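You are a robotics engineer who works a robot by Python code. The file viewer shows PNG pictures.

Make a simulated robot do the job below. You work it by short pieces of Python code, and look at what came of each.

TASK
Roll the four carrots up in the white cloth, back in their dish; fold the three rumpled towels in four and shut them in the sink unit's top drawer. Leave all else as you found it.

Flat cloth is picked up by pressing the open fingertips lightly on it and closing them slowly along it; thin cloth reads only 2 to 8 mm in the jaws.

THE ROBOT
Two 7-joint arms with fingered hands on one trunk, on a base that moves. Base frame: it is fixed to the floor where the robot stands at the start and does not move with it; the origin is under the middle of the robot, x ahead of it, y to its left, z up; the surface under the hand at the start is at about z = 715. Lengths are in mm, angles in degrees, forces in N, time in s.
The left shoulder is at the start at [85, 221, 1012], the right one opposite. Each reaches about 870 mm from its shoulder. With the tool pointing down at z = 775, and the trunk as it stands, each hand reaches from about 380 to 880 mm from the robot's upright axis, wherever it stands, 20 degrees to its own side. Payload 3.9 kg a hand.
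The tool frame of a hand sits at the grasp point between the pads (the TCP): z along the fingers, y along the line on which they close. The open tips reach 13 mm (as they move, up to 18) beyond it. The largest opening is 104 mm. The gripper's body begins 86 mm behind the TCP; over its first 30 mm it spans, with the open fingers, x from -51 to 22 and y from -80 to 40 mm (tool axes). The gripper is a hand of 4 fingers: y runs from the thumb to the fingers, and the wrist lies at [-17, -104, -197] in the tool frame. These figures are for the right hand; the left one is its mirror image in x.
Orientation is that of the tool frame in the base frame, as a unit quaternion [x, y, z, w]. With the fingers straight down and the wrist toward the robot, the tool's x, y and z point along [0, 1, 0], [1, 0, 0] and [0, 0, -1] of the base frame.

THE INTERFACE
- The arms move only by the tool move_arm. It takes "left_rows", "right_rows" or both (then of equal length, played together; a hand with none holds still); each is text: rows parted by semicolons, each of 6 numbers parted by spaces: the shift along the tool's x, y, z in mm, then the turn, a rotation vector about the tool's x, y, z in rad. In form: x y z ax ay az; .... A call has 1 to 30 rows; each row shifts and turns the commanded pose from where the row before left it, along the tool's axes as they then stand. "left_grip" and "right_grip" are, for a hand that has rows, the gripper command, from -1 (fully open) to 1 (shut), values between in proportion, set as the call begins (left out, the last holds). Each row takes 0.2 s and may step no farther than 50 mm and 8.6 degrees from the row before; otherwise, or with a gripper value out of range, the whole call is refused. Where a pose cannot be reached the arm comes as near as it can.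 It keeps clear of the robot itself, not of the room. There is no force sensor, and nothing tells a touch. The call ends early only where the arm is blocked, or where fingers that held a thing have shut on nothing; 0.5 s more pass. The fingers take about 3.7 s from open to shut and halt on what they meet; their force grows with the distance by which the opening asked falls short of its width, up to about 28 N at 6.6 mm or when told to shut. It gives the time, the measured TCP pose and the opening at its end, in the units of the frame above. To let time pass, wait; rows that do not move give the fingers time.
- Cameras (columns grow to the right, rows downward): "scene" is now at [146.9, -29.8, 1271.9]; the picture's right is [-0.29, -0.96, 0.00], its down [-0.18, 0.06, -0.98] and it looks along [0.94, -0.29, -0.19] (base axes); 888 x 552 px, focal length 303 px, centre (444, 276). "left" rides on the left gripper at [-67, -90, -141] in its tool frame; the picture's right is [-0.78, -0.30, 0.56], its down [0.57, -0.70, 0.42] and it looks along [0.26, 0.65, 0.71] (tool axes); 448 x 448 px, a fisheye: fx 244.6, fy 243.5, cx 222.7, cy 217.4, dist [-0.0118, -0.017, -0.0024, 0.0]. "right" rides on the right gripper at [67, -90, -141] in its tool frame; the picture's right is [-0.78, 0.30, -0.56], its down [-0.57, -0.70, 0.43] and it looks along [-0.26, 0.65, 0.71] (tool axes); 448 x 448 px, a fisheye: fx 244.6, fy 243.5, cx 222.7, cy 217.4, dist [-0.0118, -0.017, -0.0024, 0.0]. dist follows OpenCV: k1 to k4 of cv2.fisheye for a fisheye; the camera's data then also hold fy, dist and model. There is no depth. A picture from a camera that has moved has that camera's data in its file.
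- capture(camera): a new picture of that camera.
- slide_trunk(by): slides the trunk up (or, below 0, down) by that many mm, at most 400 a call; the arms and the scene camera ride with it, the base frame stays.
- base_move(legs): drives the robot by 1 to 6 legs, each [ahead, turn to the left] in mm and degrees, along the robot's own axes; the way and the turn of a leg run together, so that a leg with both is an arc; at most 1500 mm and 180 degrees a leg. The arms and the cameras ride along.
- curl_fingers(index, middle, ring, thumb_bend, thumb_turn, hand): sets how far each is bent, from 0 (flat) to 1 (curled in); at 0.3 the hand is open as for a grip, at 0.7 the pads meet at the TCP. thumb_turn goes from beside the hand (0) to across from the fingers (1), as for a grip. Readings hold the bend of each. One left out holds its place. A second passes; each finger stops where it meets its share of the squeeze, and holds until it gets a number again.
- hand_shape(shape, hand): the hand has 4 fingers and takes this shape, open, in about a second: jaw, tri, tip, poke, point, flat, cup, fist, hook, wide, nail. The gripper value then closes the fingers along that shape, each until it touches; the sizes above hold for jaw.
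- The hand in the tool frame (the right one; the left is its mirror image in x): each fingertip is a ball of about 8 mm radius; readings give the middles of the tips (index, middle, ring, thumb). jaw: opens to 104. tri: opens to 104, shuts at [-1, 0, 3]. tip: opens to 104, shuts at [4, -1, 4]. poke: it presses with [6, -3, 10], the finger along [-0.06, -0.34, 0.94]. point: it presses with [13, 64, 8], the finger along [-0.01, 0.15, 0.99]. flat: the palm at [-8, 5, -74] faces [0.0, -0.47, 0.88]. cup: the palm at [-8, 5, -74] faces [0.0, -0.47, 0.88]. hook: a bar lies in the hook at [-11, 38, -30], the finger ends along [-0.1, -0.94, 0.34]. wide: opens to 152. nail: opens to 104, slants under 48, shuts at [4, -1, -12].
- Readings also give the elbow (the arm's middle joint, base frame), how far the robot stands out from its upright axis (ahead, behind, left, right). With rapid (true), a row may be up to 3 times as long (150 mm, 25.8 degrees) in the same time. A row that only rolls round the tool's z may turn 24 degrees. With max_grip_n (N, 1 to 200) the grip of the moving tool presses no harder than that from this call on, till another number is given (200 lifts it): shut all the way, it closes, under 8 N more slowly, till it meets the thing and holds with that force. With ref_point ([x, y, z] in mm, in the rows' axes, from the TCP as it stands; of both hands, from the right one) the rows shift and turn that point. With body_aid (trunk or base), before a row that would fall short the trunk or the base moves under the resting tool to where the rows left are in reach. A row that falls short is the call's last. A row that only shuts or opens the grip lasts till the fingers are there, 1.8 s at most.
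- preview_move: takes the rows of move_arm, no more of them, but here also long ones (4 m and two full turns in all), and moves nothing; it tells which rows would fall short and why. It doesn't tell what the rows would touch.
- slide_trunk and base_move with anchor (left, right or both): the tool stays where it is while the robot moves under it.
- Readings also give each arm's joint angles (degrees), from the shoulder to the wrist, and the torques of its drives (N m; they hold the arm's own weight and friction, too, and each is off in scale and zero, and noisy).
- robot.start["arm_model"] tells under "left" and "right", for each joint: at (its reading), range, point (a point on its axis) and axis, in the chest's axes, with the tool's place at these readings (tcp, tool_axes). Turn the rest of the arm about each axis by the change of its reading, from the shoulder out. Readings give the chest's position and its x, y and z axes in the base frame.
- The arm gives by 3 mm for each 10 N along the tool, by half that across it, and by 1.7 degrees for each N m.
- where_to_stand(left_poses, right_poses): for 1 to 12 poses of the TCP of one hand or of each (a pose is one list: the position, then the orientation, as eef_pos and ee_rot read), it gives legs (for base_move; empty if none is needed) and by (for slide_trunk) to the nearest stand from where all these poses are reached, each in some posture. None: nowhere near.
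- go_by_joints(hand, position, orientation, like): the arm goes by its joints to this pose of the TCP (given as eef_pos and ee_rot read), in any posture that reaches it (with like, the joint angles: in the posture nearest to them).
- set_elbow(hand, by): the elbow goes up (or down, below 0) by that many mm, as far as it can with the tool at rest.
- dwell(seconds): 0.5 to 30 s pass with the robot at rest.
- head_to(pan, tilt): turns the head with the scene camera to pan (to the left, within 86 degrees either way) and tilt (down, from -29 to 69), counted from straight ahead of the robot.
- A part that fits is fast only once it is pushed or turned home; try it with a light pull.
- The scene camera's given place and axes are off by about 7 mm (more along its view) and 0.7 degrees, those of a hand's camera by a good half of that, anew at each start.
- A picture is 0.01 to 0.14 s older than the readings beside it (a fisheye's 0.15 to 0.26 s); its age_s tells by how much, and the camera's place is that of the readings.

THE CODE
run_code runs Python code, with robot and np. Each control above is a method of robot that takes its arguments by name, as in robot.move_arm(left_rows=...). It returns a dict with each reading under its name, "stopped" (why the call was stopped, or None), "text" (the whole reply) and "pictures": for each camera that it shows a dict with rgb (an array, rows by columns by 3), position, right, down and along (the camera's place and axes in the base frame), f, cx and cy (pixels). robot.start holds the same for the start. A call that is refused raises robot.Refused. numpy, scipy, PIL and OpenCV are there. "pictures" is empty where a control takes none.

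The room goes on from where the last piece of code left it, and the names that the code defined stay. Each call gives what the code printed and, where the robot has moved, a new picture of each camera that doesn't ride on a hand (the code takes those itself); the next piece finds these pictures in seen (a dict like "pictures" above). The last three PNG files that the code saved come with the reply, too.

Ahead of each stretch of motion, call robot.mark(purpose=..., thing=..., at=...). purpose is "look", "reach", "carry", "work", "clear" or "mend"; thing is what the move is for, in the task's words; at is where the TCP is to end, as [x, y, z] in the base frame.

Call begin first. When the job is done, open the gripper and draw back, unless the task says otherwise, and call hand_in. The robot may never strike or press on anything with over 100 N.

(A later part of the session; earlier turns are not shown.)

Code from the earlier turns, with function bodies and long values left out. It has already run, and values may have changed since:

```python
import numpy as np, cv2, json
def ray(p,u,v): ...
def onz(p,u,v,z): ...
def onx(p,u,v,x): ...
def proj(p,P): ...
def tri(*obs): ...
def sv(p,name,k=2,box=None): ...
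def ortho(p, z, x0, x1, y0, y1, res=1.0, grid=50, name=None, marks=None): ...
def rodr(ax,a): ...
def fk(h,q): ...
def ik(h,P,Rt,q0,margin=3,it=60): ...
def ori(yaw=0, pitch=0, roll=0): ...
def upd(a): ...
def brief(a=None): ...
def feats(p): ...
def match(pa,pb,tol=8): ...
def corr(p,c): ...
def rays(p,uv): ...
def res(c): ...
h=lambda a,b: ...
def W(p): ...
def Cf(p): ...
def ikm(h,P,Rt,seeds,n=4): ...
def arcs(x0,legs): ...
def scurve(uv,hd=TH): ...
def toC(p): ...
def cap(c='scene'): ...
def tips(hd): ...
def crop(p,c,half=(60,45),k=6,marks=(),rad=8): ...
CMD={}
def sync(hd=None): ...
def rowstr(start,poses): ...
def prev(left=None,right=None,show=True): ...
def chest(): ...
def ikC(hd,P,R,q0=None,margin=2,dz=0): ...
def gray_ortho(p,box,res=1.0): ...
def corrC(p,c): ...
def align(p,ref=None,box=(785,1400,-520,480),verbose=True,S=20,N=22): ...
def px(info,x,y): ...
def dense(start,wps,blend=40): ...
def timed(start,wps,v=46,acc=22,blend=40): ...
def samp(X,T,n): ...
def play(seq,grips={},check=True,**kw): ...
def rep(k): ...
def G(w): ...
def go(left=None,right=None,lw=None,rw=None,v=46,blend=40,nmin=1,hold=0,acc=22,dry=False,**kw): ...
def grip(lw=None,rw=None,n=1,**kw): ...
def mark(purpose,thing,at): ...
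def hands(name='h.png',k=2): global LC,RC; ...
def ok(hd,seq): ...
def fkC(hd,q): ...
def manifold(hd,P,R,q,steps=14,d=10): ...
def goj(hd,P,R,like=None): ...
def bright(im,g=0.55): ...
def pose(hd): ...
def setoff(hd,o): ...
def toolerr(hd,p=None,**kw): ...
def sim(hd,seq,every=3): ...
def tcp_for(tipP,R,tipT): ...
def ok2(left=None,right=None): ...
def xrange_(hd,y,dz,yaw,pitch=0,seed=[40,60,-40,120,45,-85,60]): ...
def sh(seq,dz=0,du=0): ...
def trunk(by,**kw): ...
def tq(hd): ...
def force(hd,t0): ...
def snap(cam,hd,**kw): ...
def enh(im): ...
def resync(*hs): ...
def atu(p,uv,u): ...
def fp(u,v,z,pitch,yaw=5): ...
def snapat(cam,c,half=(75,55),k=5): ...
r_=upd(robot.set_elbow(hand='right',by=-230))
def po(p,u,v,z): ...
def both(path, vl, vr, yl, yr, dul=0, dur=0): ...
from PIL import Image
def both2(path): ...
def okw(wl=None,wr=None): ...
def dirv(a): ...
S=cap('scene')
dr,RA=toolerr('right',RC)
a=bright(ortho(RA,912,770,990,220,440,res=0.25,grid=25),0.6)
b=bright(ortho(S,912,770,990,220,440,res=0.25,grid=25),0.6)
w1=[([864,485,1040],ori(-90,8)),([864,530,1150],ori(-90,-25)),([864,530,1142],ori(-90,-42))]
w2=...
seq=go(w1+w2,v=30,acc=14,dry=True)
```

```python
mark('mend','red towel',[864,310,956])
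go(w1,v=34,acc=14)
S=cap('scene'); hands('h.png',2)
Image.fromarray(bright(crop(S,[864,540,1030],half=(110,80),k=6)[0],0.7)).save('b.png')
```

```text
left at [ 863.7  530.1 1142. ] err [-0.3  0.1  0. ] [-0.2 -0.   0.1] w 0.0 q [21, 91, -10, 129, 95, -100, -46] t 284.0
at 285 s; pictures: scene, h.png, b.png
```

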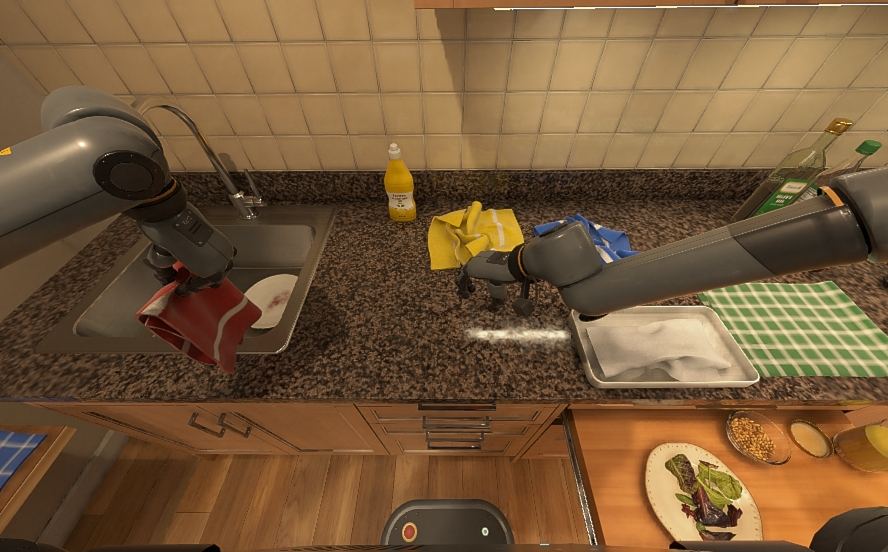

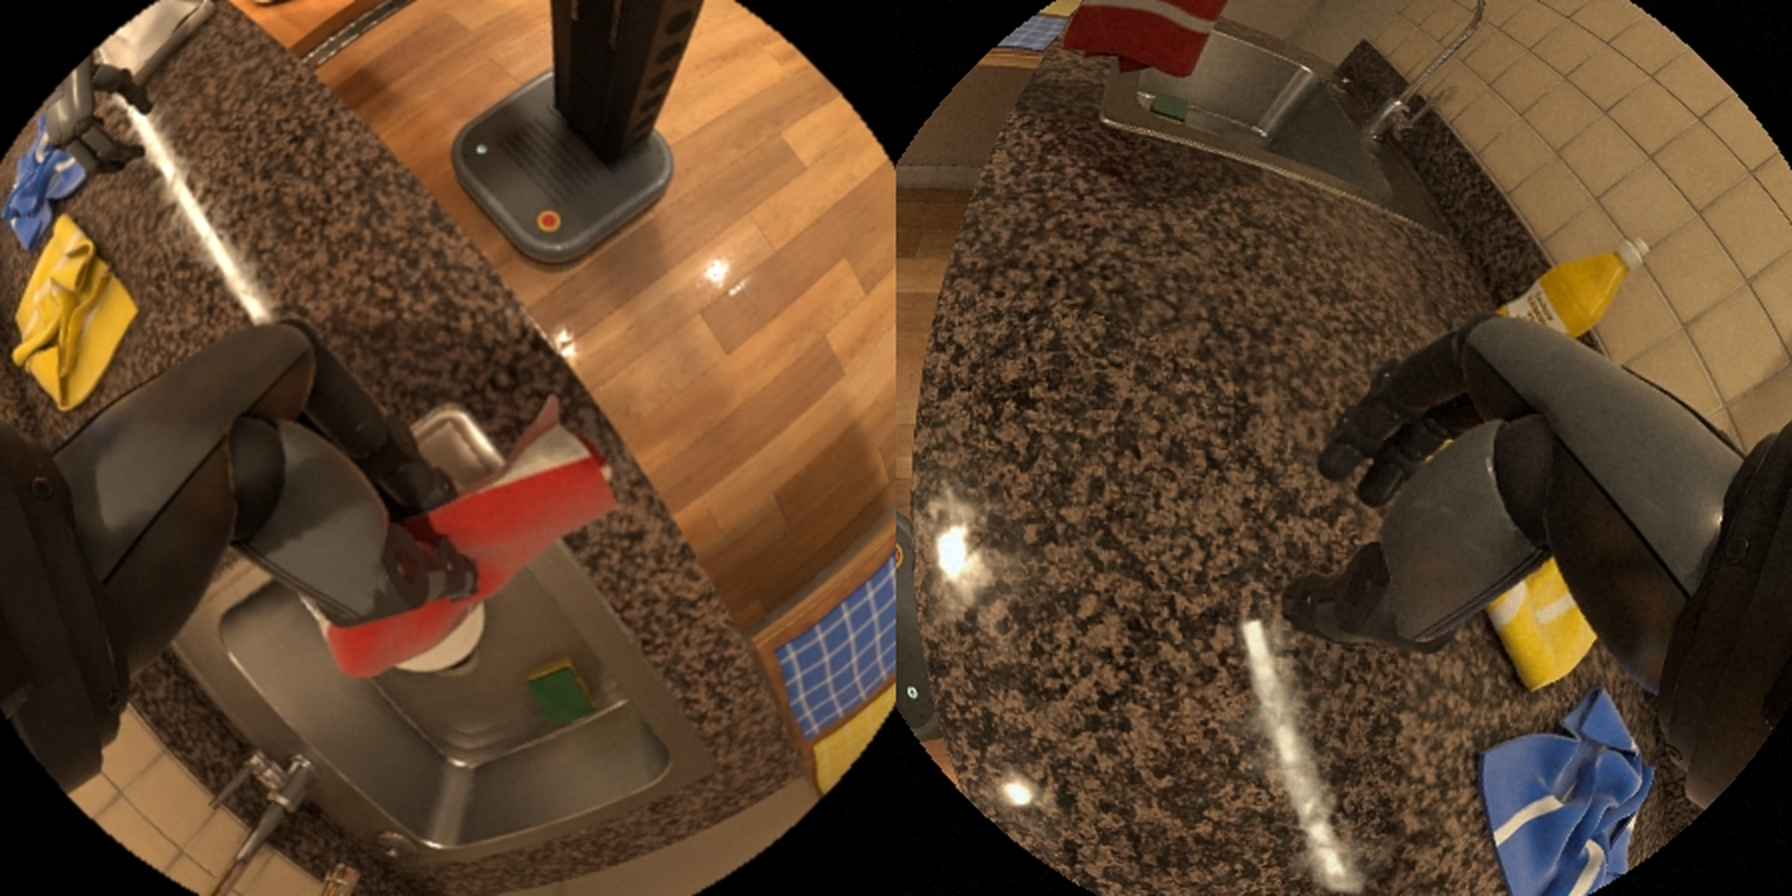

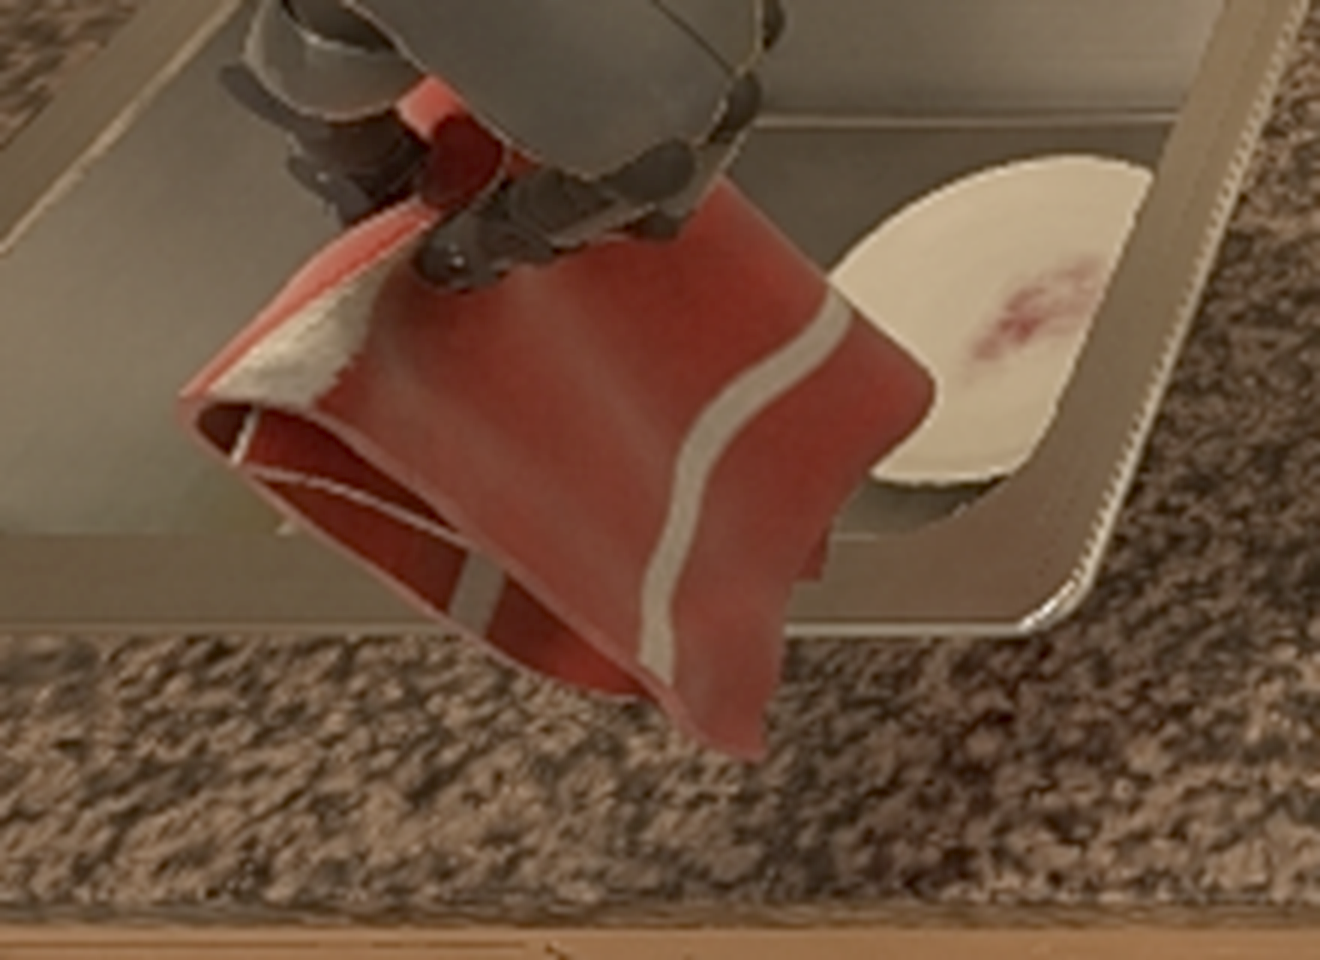

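```python
im,info=crop(S,[864,540,1030],half=(110,80),k=6)
print('R far',tri((S,*px(info,935,390)),(RA,*h(1188-896,75))) if False else tri((S,*px(info,935,390)),(RC,*h(1188-896,75))))
print('R stripe far',tri((S,*px(info,840,305)),(RC,*h(1213-896,22))))
print('R near',tri((S,*px(info,760,755)),(RC,*h(1065-896,47)),(LC,*h(555,398))))
print('inner',tri((S,*px(info,822,578)),(RC,*h(1118-896,72))))
```

```text
R far (array([946.8, 528.7, 957.6]), [1.3, 1.3])
R stripe far (array([ 937.6,  524.6, 1023.1]), [3.0, 3.0])
R near (array([814.5, 525.1, 961.7]), [3.5, 2.4, 5.7])
inner (array([881.3, 551.3, 935.3]), [2.4, 2.4])
at 285 s; pictures: none, as the robot has not moved
```

```python
w2=[([863,528,1112],ori(-90,-45)),([862,440,1070],ori(-90,-45)),([862,342,988],ori(-90,-34)),([862,308,956],ori(-90,-30),0.6)]
go(w2,v=28,acc=14,blend=30)
S=cap('scene'); hands('h.png',2)
Image.fromarray(bright(crop(S,[868,380,920],half=(100,70),k=7)[0],0.7)).save('b.png')
```

```text
left at [861.  307.8 955.4] err [-1.  -0.2 -0.6] [-0.1  0.   0.1] w 0.0 q [32, 57, -49, 129, 64, -89, -23] t 288.2
at 288 s; pictures: scene, h.png, b.png
```

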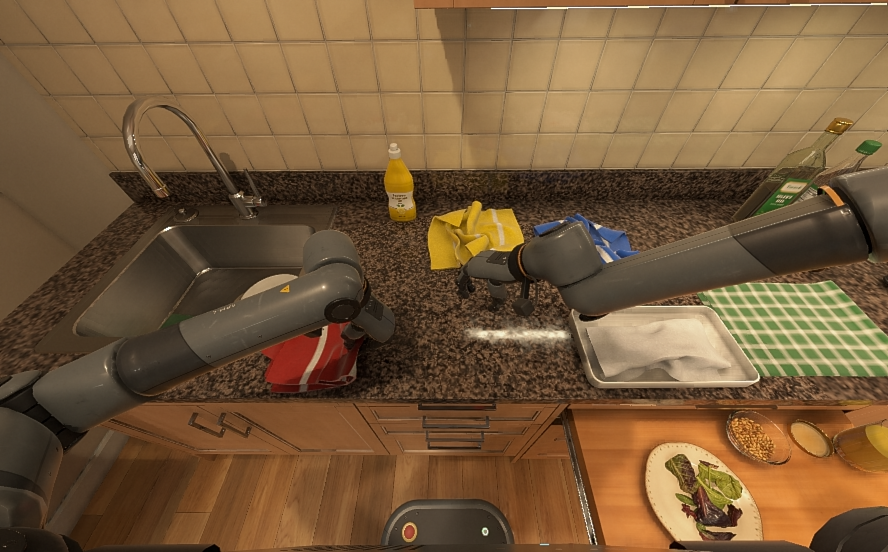

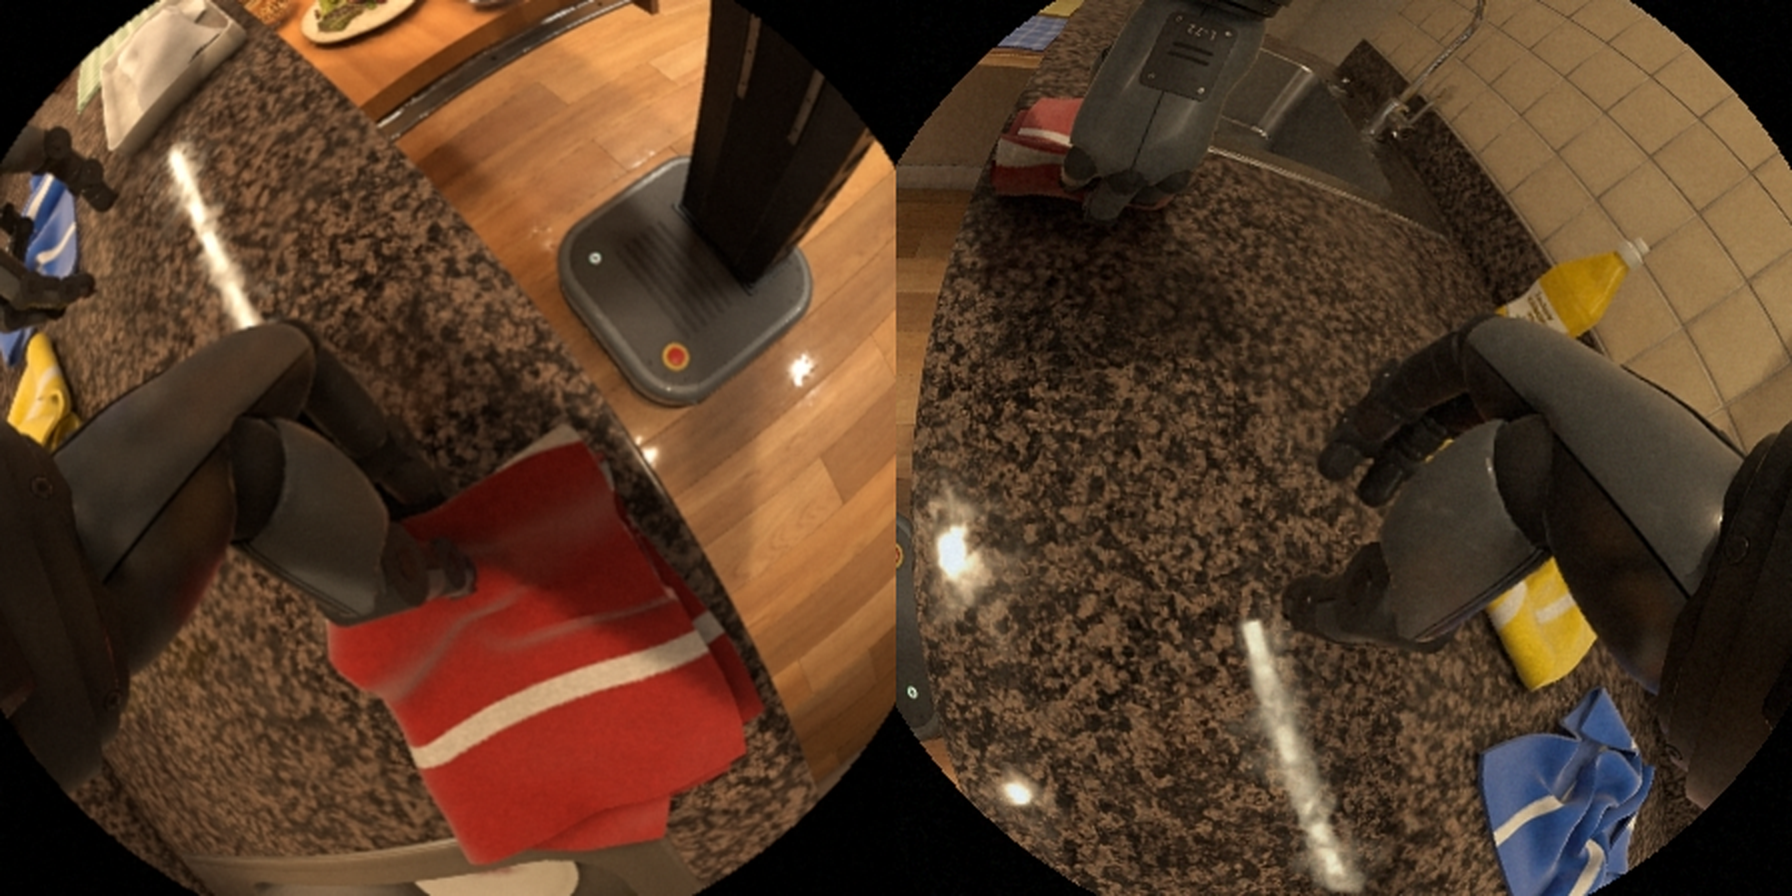

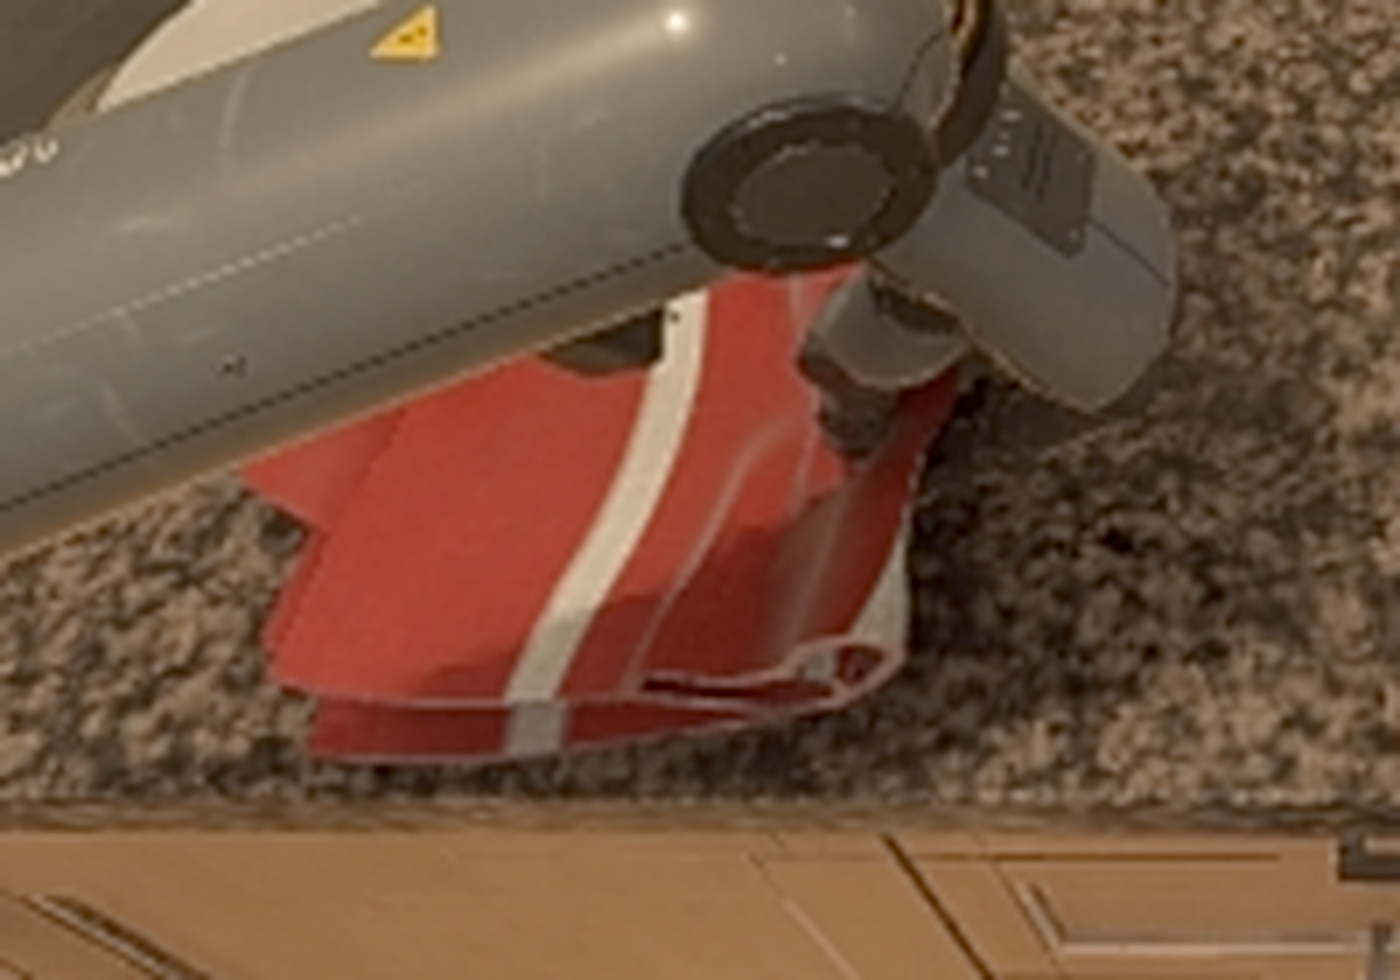

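```python
dl,LA=toolerr('left',LC,box=(785,1400,-200,900))
a=Image.fromarray(bright(LC['rgb'],0.7)).crop((155,205,395,445)).resize((960,960),Image.LANCZOS)
b=bright(ortho(LA,918,765,1005,280,520,res=0.25,grid=25),0.7)
Image.fromarray(np.hstack([np.array(a),b])).save('a.png')
```

```text
n 138 med 0.12 c [-0.01  0.7  -0.09 -5.84  3.23  0.12]
left camera says TCP shift [-7.9  3.1 -0.7] OFF [-9.   3.  -2.9]
at 288 s; pictures: a.png
```

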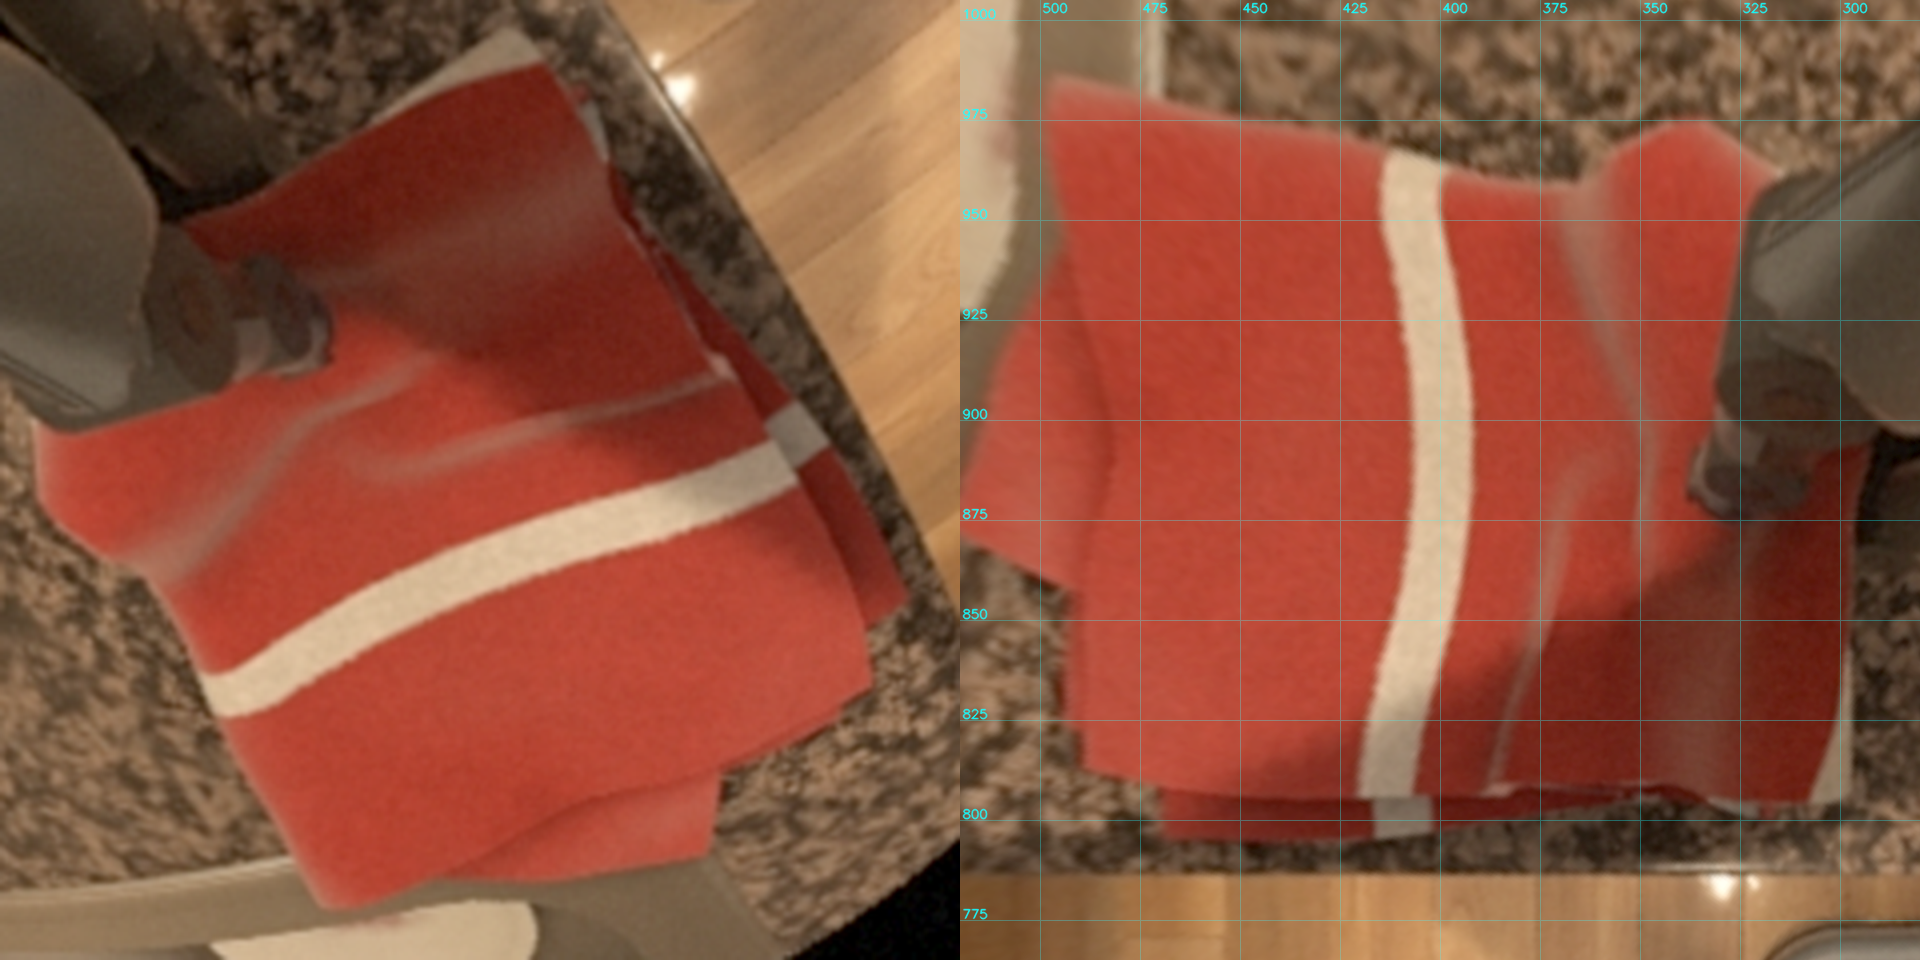

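```python
Rl=ori(-90,-27)
go([([863,262,948],Rl)],v=18,acc=10)
mark('clear','red towel',[863,230,1010])
p=CMD['left'][0]
play({'left':[(p+[0,-4*i,-0.3*i],Rl) for i in range(1,6)]},{'left':G(50)},check=False)
go([([863,212,965],Rl,0.7),([865,235,1020],ori(-80,-10)),([885,420,1010],ori(-35,5))],v=40,acc=16,blend=30,lw=40)
S=cap('scene'); hands('h.png',2)
dl,LA=toolerr('left',LC,box=(785,1400,-200,900))
a=bright(ortho(LA,916,765,1005,200,500,res=0.3,grid=25),0.7); b=bright(ortho(S,916,765,1005,200,500,res=0.3,grid=25),0.7)
Image.fromarray(np.hstack([a,b])).save('a.png')
```

```text
left at [862.1 262.5 947.6] err [-0.9  0.5 -0.4] [-0.   0.2  0.2] w 0.0 q [34, 50, -52, 126, 62, -88, -20] t 289.4
left at [862.  242.  945.8] err [-1.  -0.  -0.7] [-0.1  0.1 -0. ] w 50.0 q [36, 47, -54, 125, 60, -89, -18] t 290.6
left at [ 883.5  421.1 1010.3] err [-1.5  1.1  0.3] [-0.3  0.1 -0. ] w 40.5 q [-19, 61, 5, 138, 63, -58, -2] t 293.6
n 111 med 0.12 c [-0.07  0.29 -0.48 -8.4   0.42 -2.56]
left camera says TCP shift [-9.1 -0.8 -3.2] OFF [-9.   3.  -2.9]
at 294 s; pictures: scene, h.png, a.png
```

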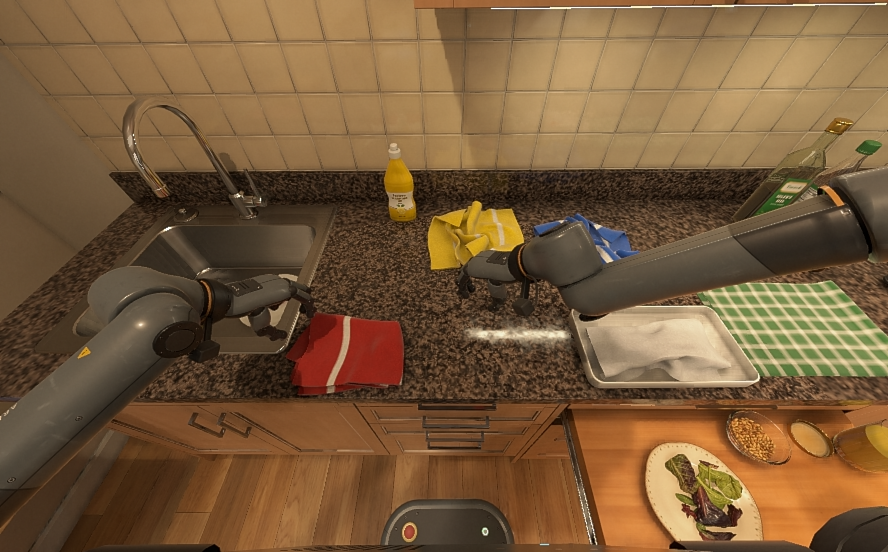

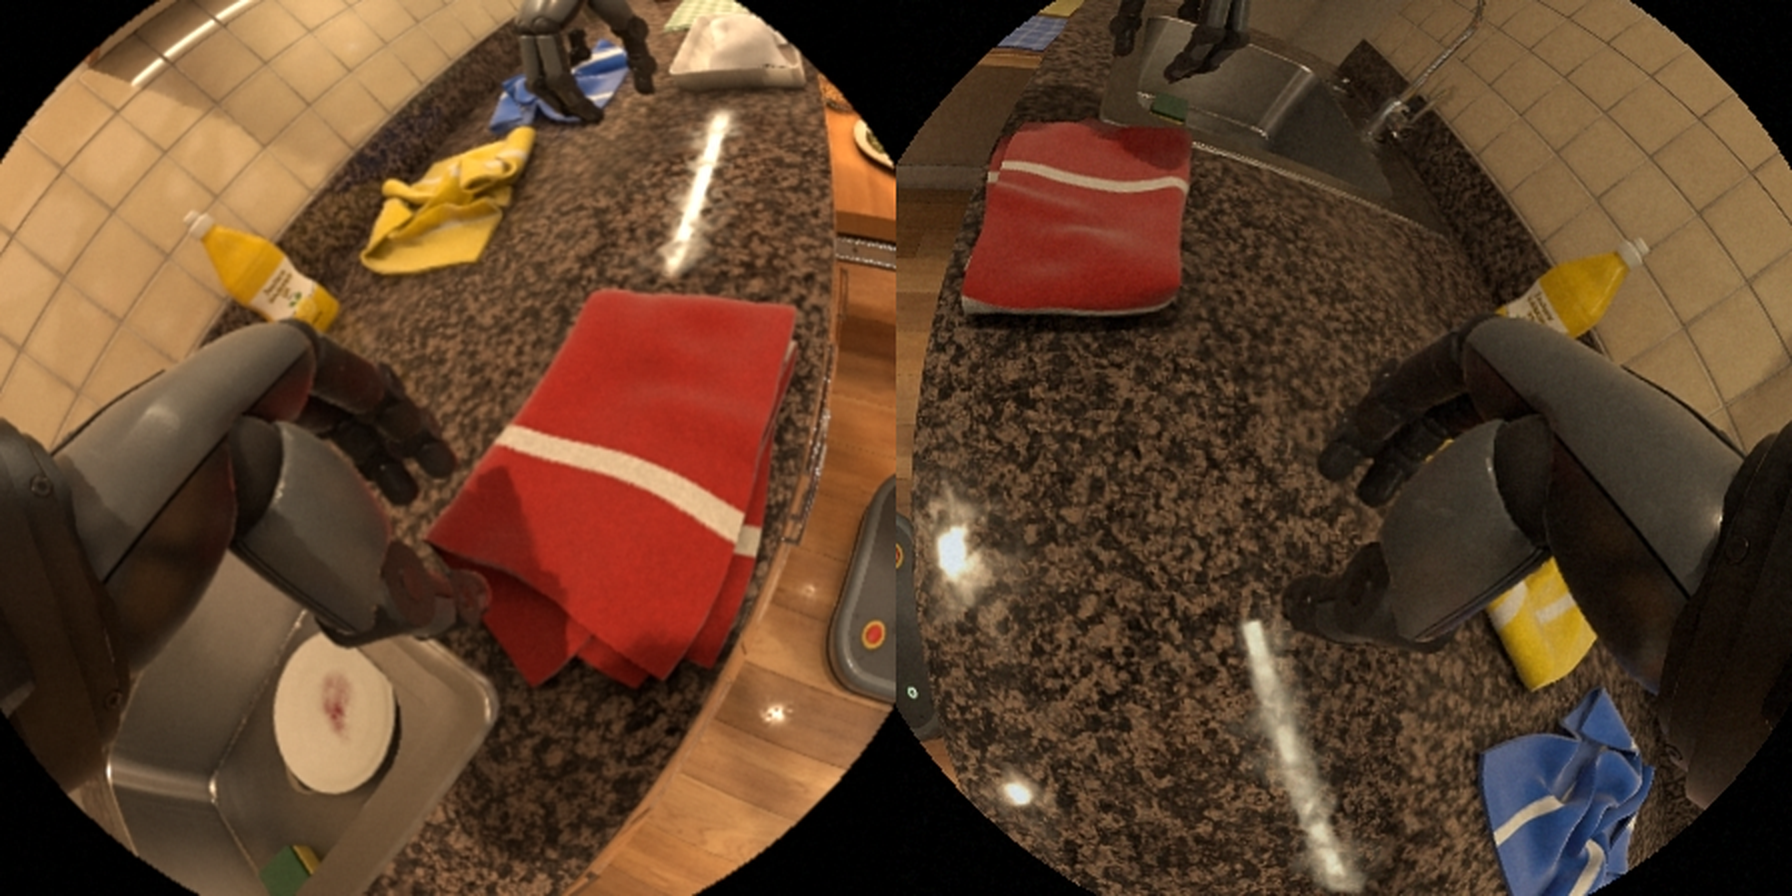

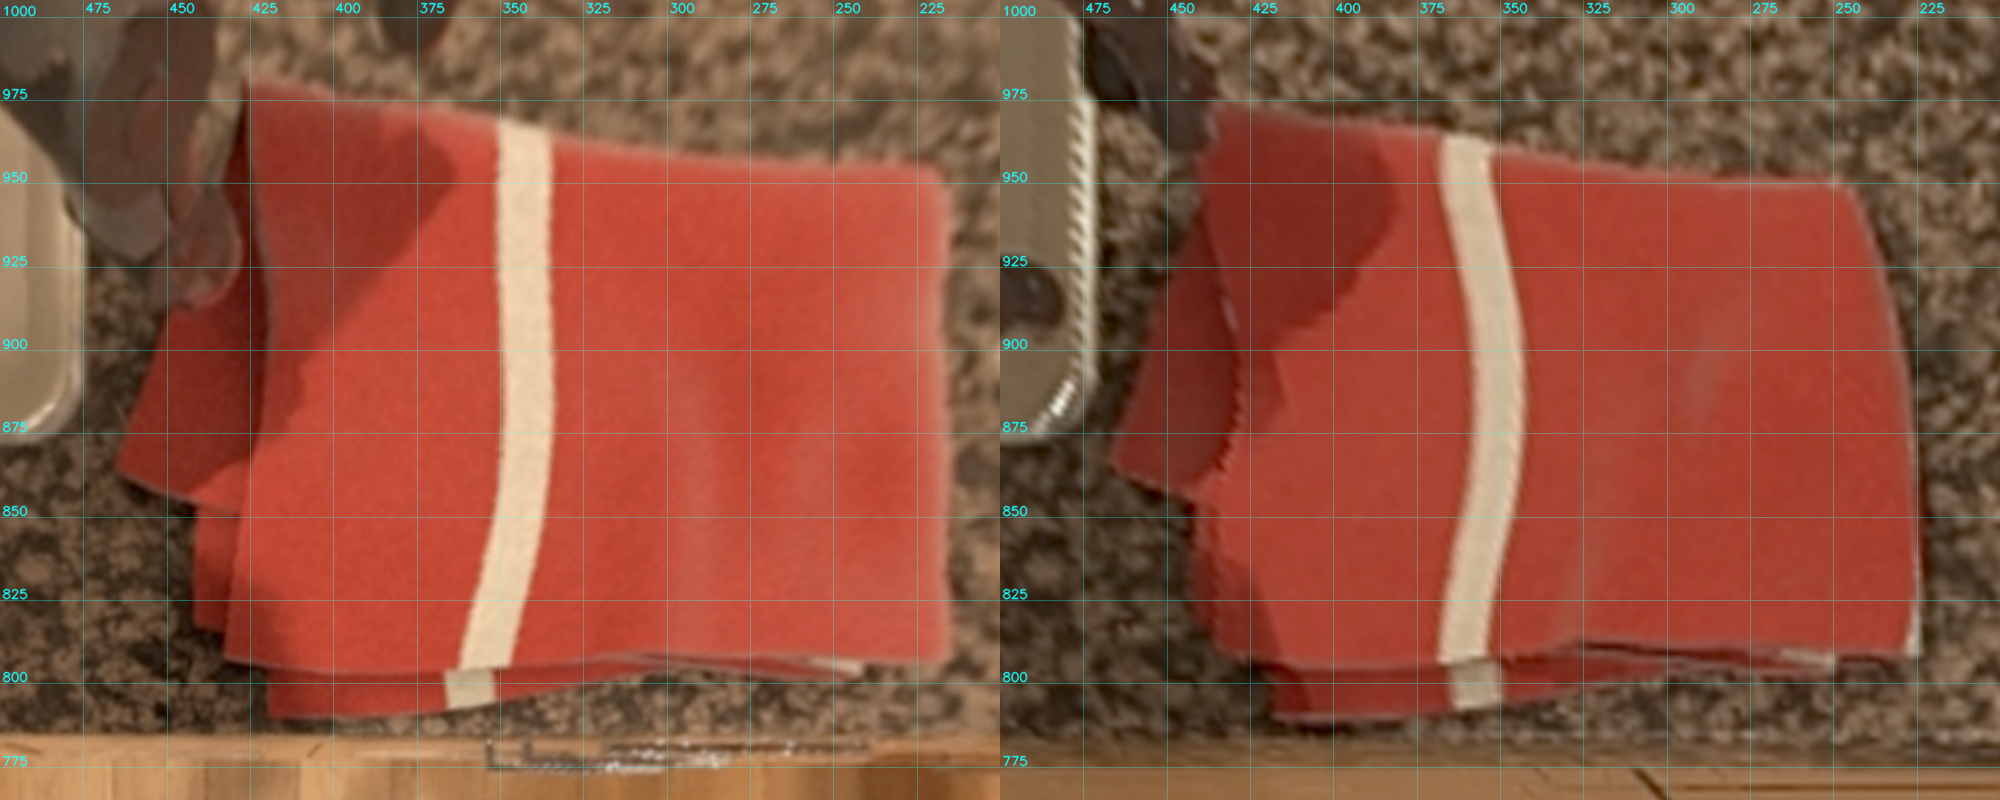

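```python
setoff('left',(-9,0.5,-3.1))
def twopt(th,fi,hand='left'):
    # pose with the thumb tip centre at th and the mid of index/middle tips at fi; returns P,R,opening
    th=np.array(th,float); fi=np.array(fi,float); d=fi-th; D=np.linalg.norm(d)
    yaw=np.degrees(np.arctan2(d[1],d[0])); pit=np.degrees(np.arcsin((d[2]+0.5)/D))
    R=ori(yaw,pit); P=tcp_for((th+fi)/2,R,[0,-0.6,3.4]); return P,R,D-16.7
P0,R0,w0=twopt([873,451,919],[915,409,927.3]); P1,R1,w1_=twopt([824,447,919.5],[915,409,927.3])
print(P0,w0,P1,w1_)
mark('mend','red towel',P0)
go([(P0+[0,0,25],R0),(P0,R0,0.22)],v=30,acc=14,blend=15,lw=w0)
hands('h.png',2); print(tips('left').round(1))
```

```text
[894.06690909 429.93309091 926.60123838] 43.274077733634215 [869.78847209 427.87953913 926.83835324] 82.2234047129394
left at [893.7 430.1 928.5] err [-0.4  0.2  1.9] [ 0.1 -0.2 -0.1] w 43.5 q [-17, 58, -3, 125, 72, -49, -27] t 295.5
[[908.2 402.8 928.7]
 [922.5 416.9 928.3]
 [903.8 462.  981. ]
 [873.  451.6 921.9]]
at 296 s; pictures: scene, h.png
```

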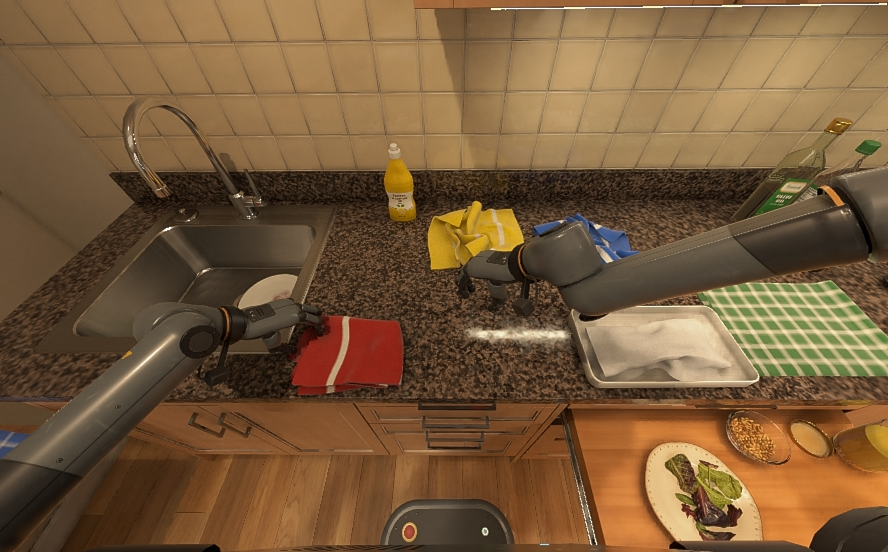

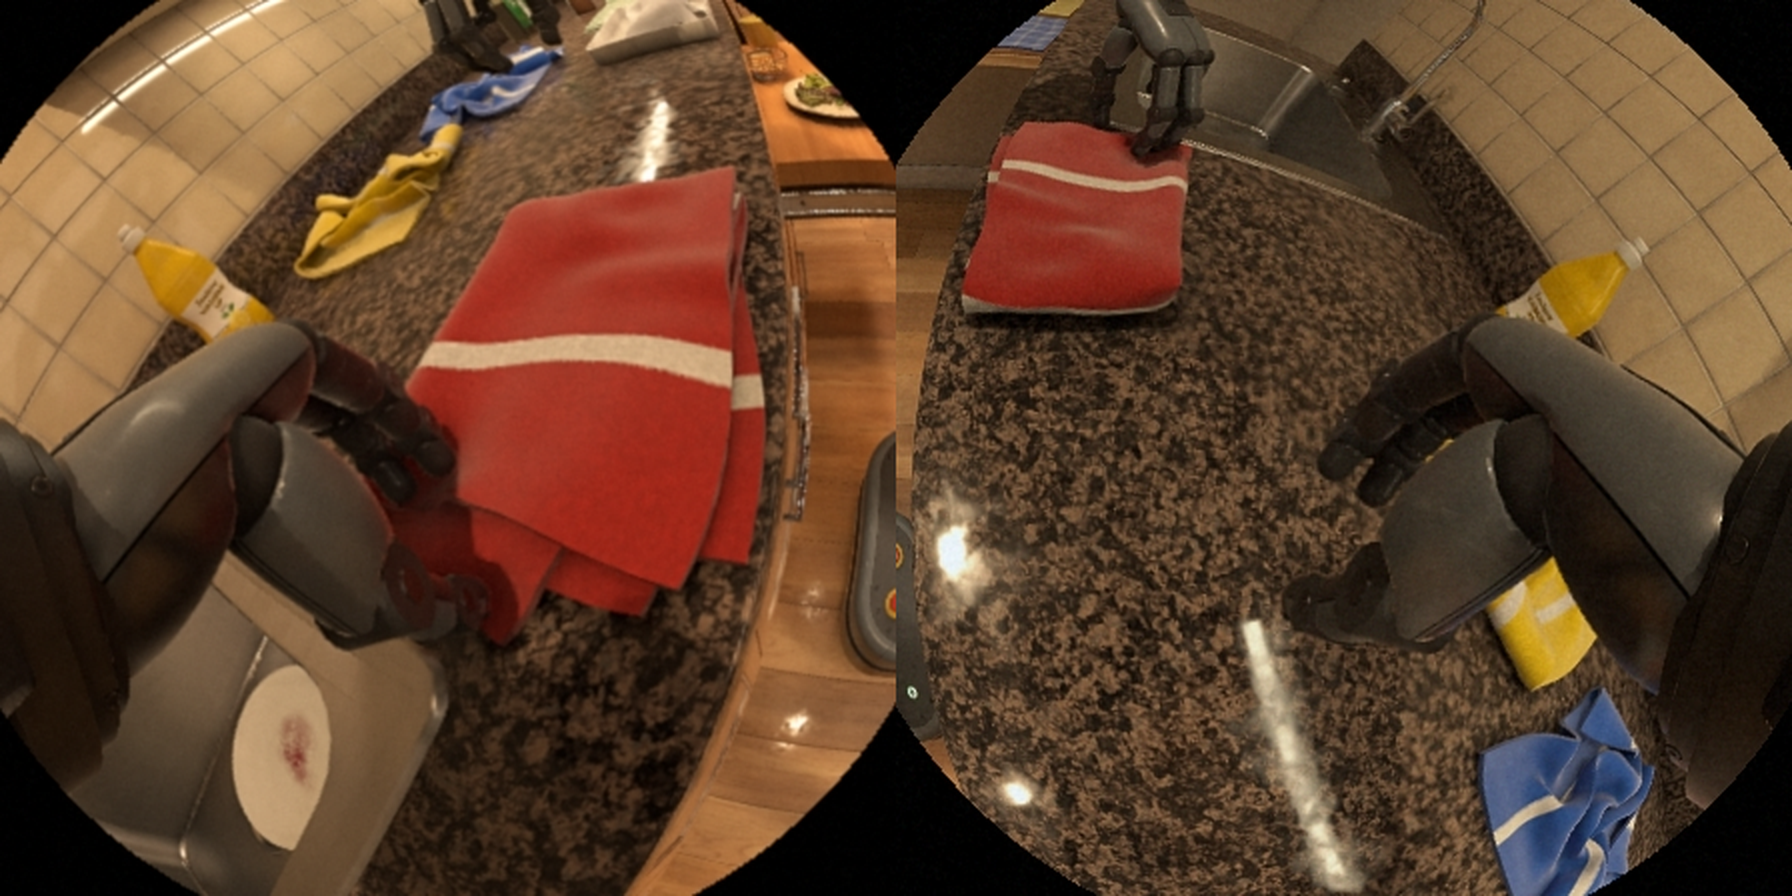

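```python
def spread(a,b,n):
    rows=[]
    for s in np.linspace(a,b,n+1)[1:]:
        P,R,w=twopt(np.array([873,451,919])*(1-s)+np.array([824,447,919.3])*s,[915,409,927.3]); rows.append((P,R))
    play({'left':rows},{'left':G(w)},check=False)
spread(0,0.5,4); hands('h.png',2); print(tips('left').round(1))
```

```text
left at [881.5 428.4 928.1] err [-0.5 -0.5  1.4] [-0.4 -0.1 -0.2] w 53.3 q [-23, 53, -4, 131, 51, -49, -6] t 296.8
[[908.1 399.9 928.7]
 [919.7 417.8 927.9]
 [885.1 461.8 982. ]
 [856.9 442.9 922. ]]
at 298 s; pictures: scene, h.png
```

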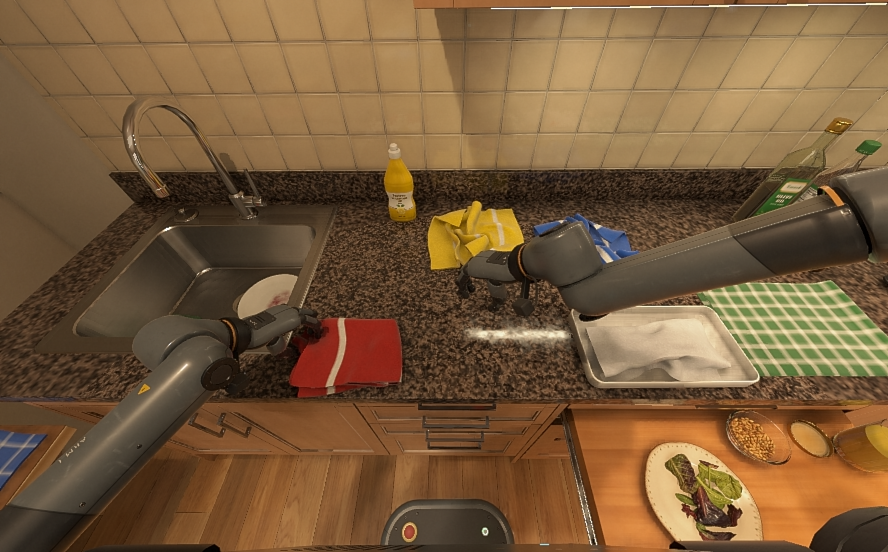

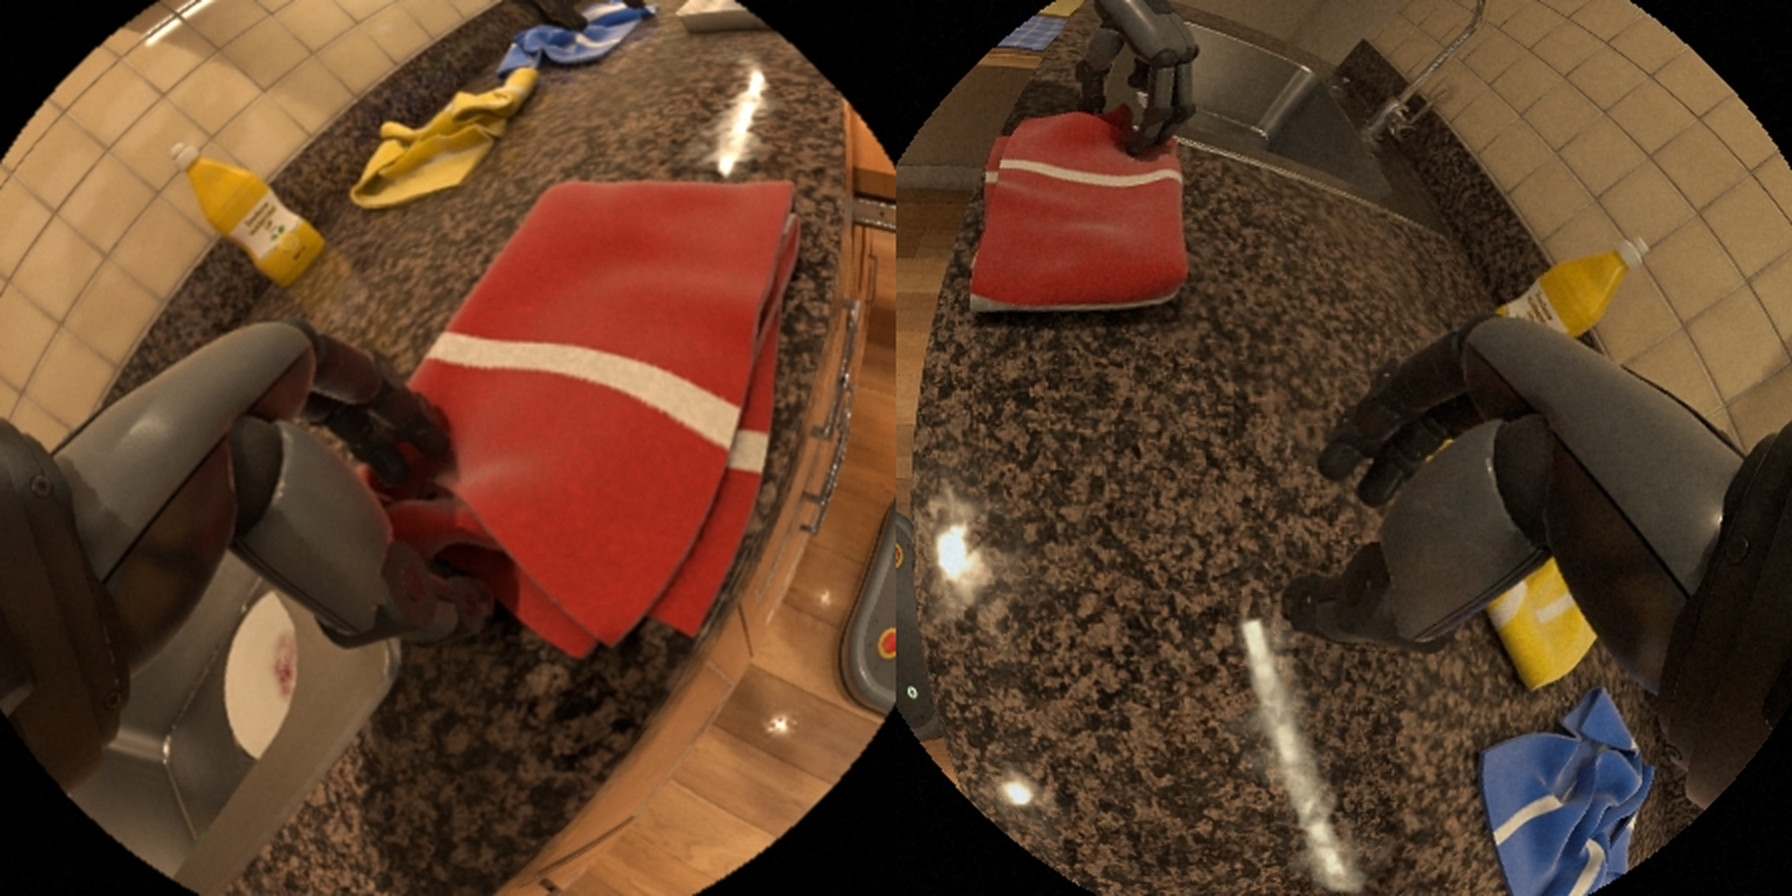

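```python
S=cap('scene')
a=bright(crop(LC,[870,440,920],half=(60,60),k=7)[0],0.5); b=bright(crop(RC,[870,440,920],half=(35,35),k=12)[0],0.5); c=bright(crop(S,[870,440,920],half=(35,35),k=12)[0],0.5)
Image.fromarray(np.hstack([a,b,c])).resize((1980,660),Image.LANCZOS).save('b.png')
print({k:v for k,v in S.items() if k!='rgb'}.keys())
r_=robot.capture(camera='left'); print(r_['left_grip_width'], r_['left_fingertips'], r_['left_bend'])
```

```text
dict_keys(['position', 'right', 'down', 'along', 'f', 'cx', 'cy', 'age_s', 'raw'])
Traceback (most recent call last):
  File "code129", line 5, in <module>
    r_=robot.capture(camera='left'); print(r_['left_grip_width'], r_['left_fingertips'], r_['left_bend'])
                                           ~~^^^^^^^^^^^^^^^^^^^
KeyError: 'left_grip_width'
at 298 s; pictures: b.png
```

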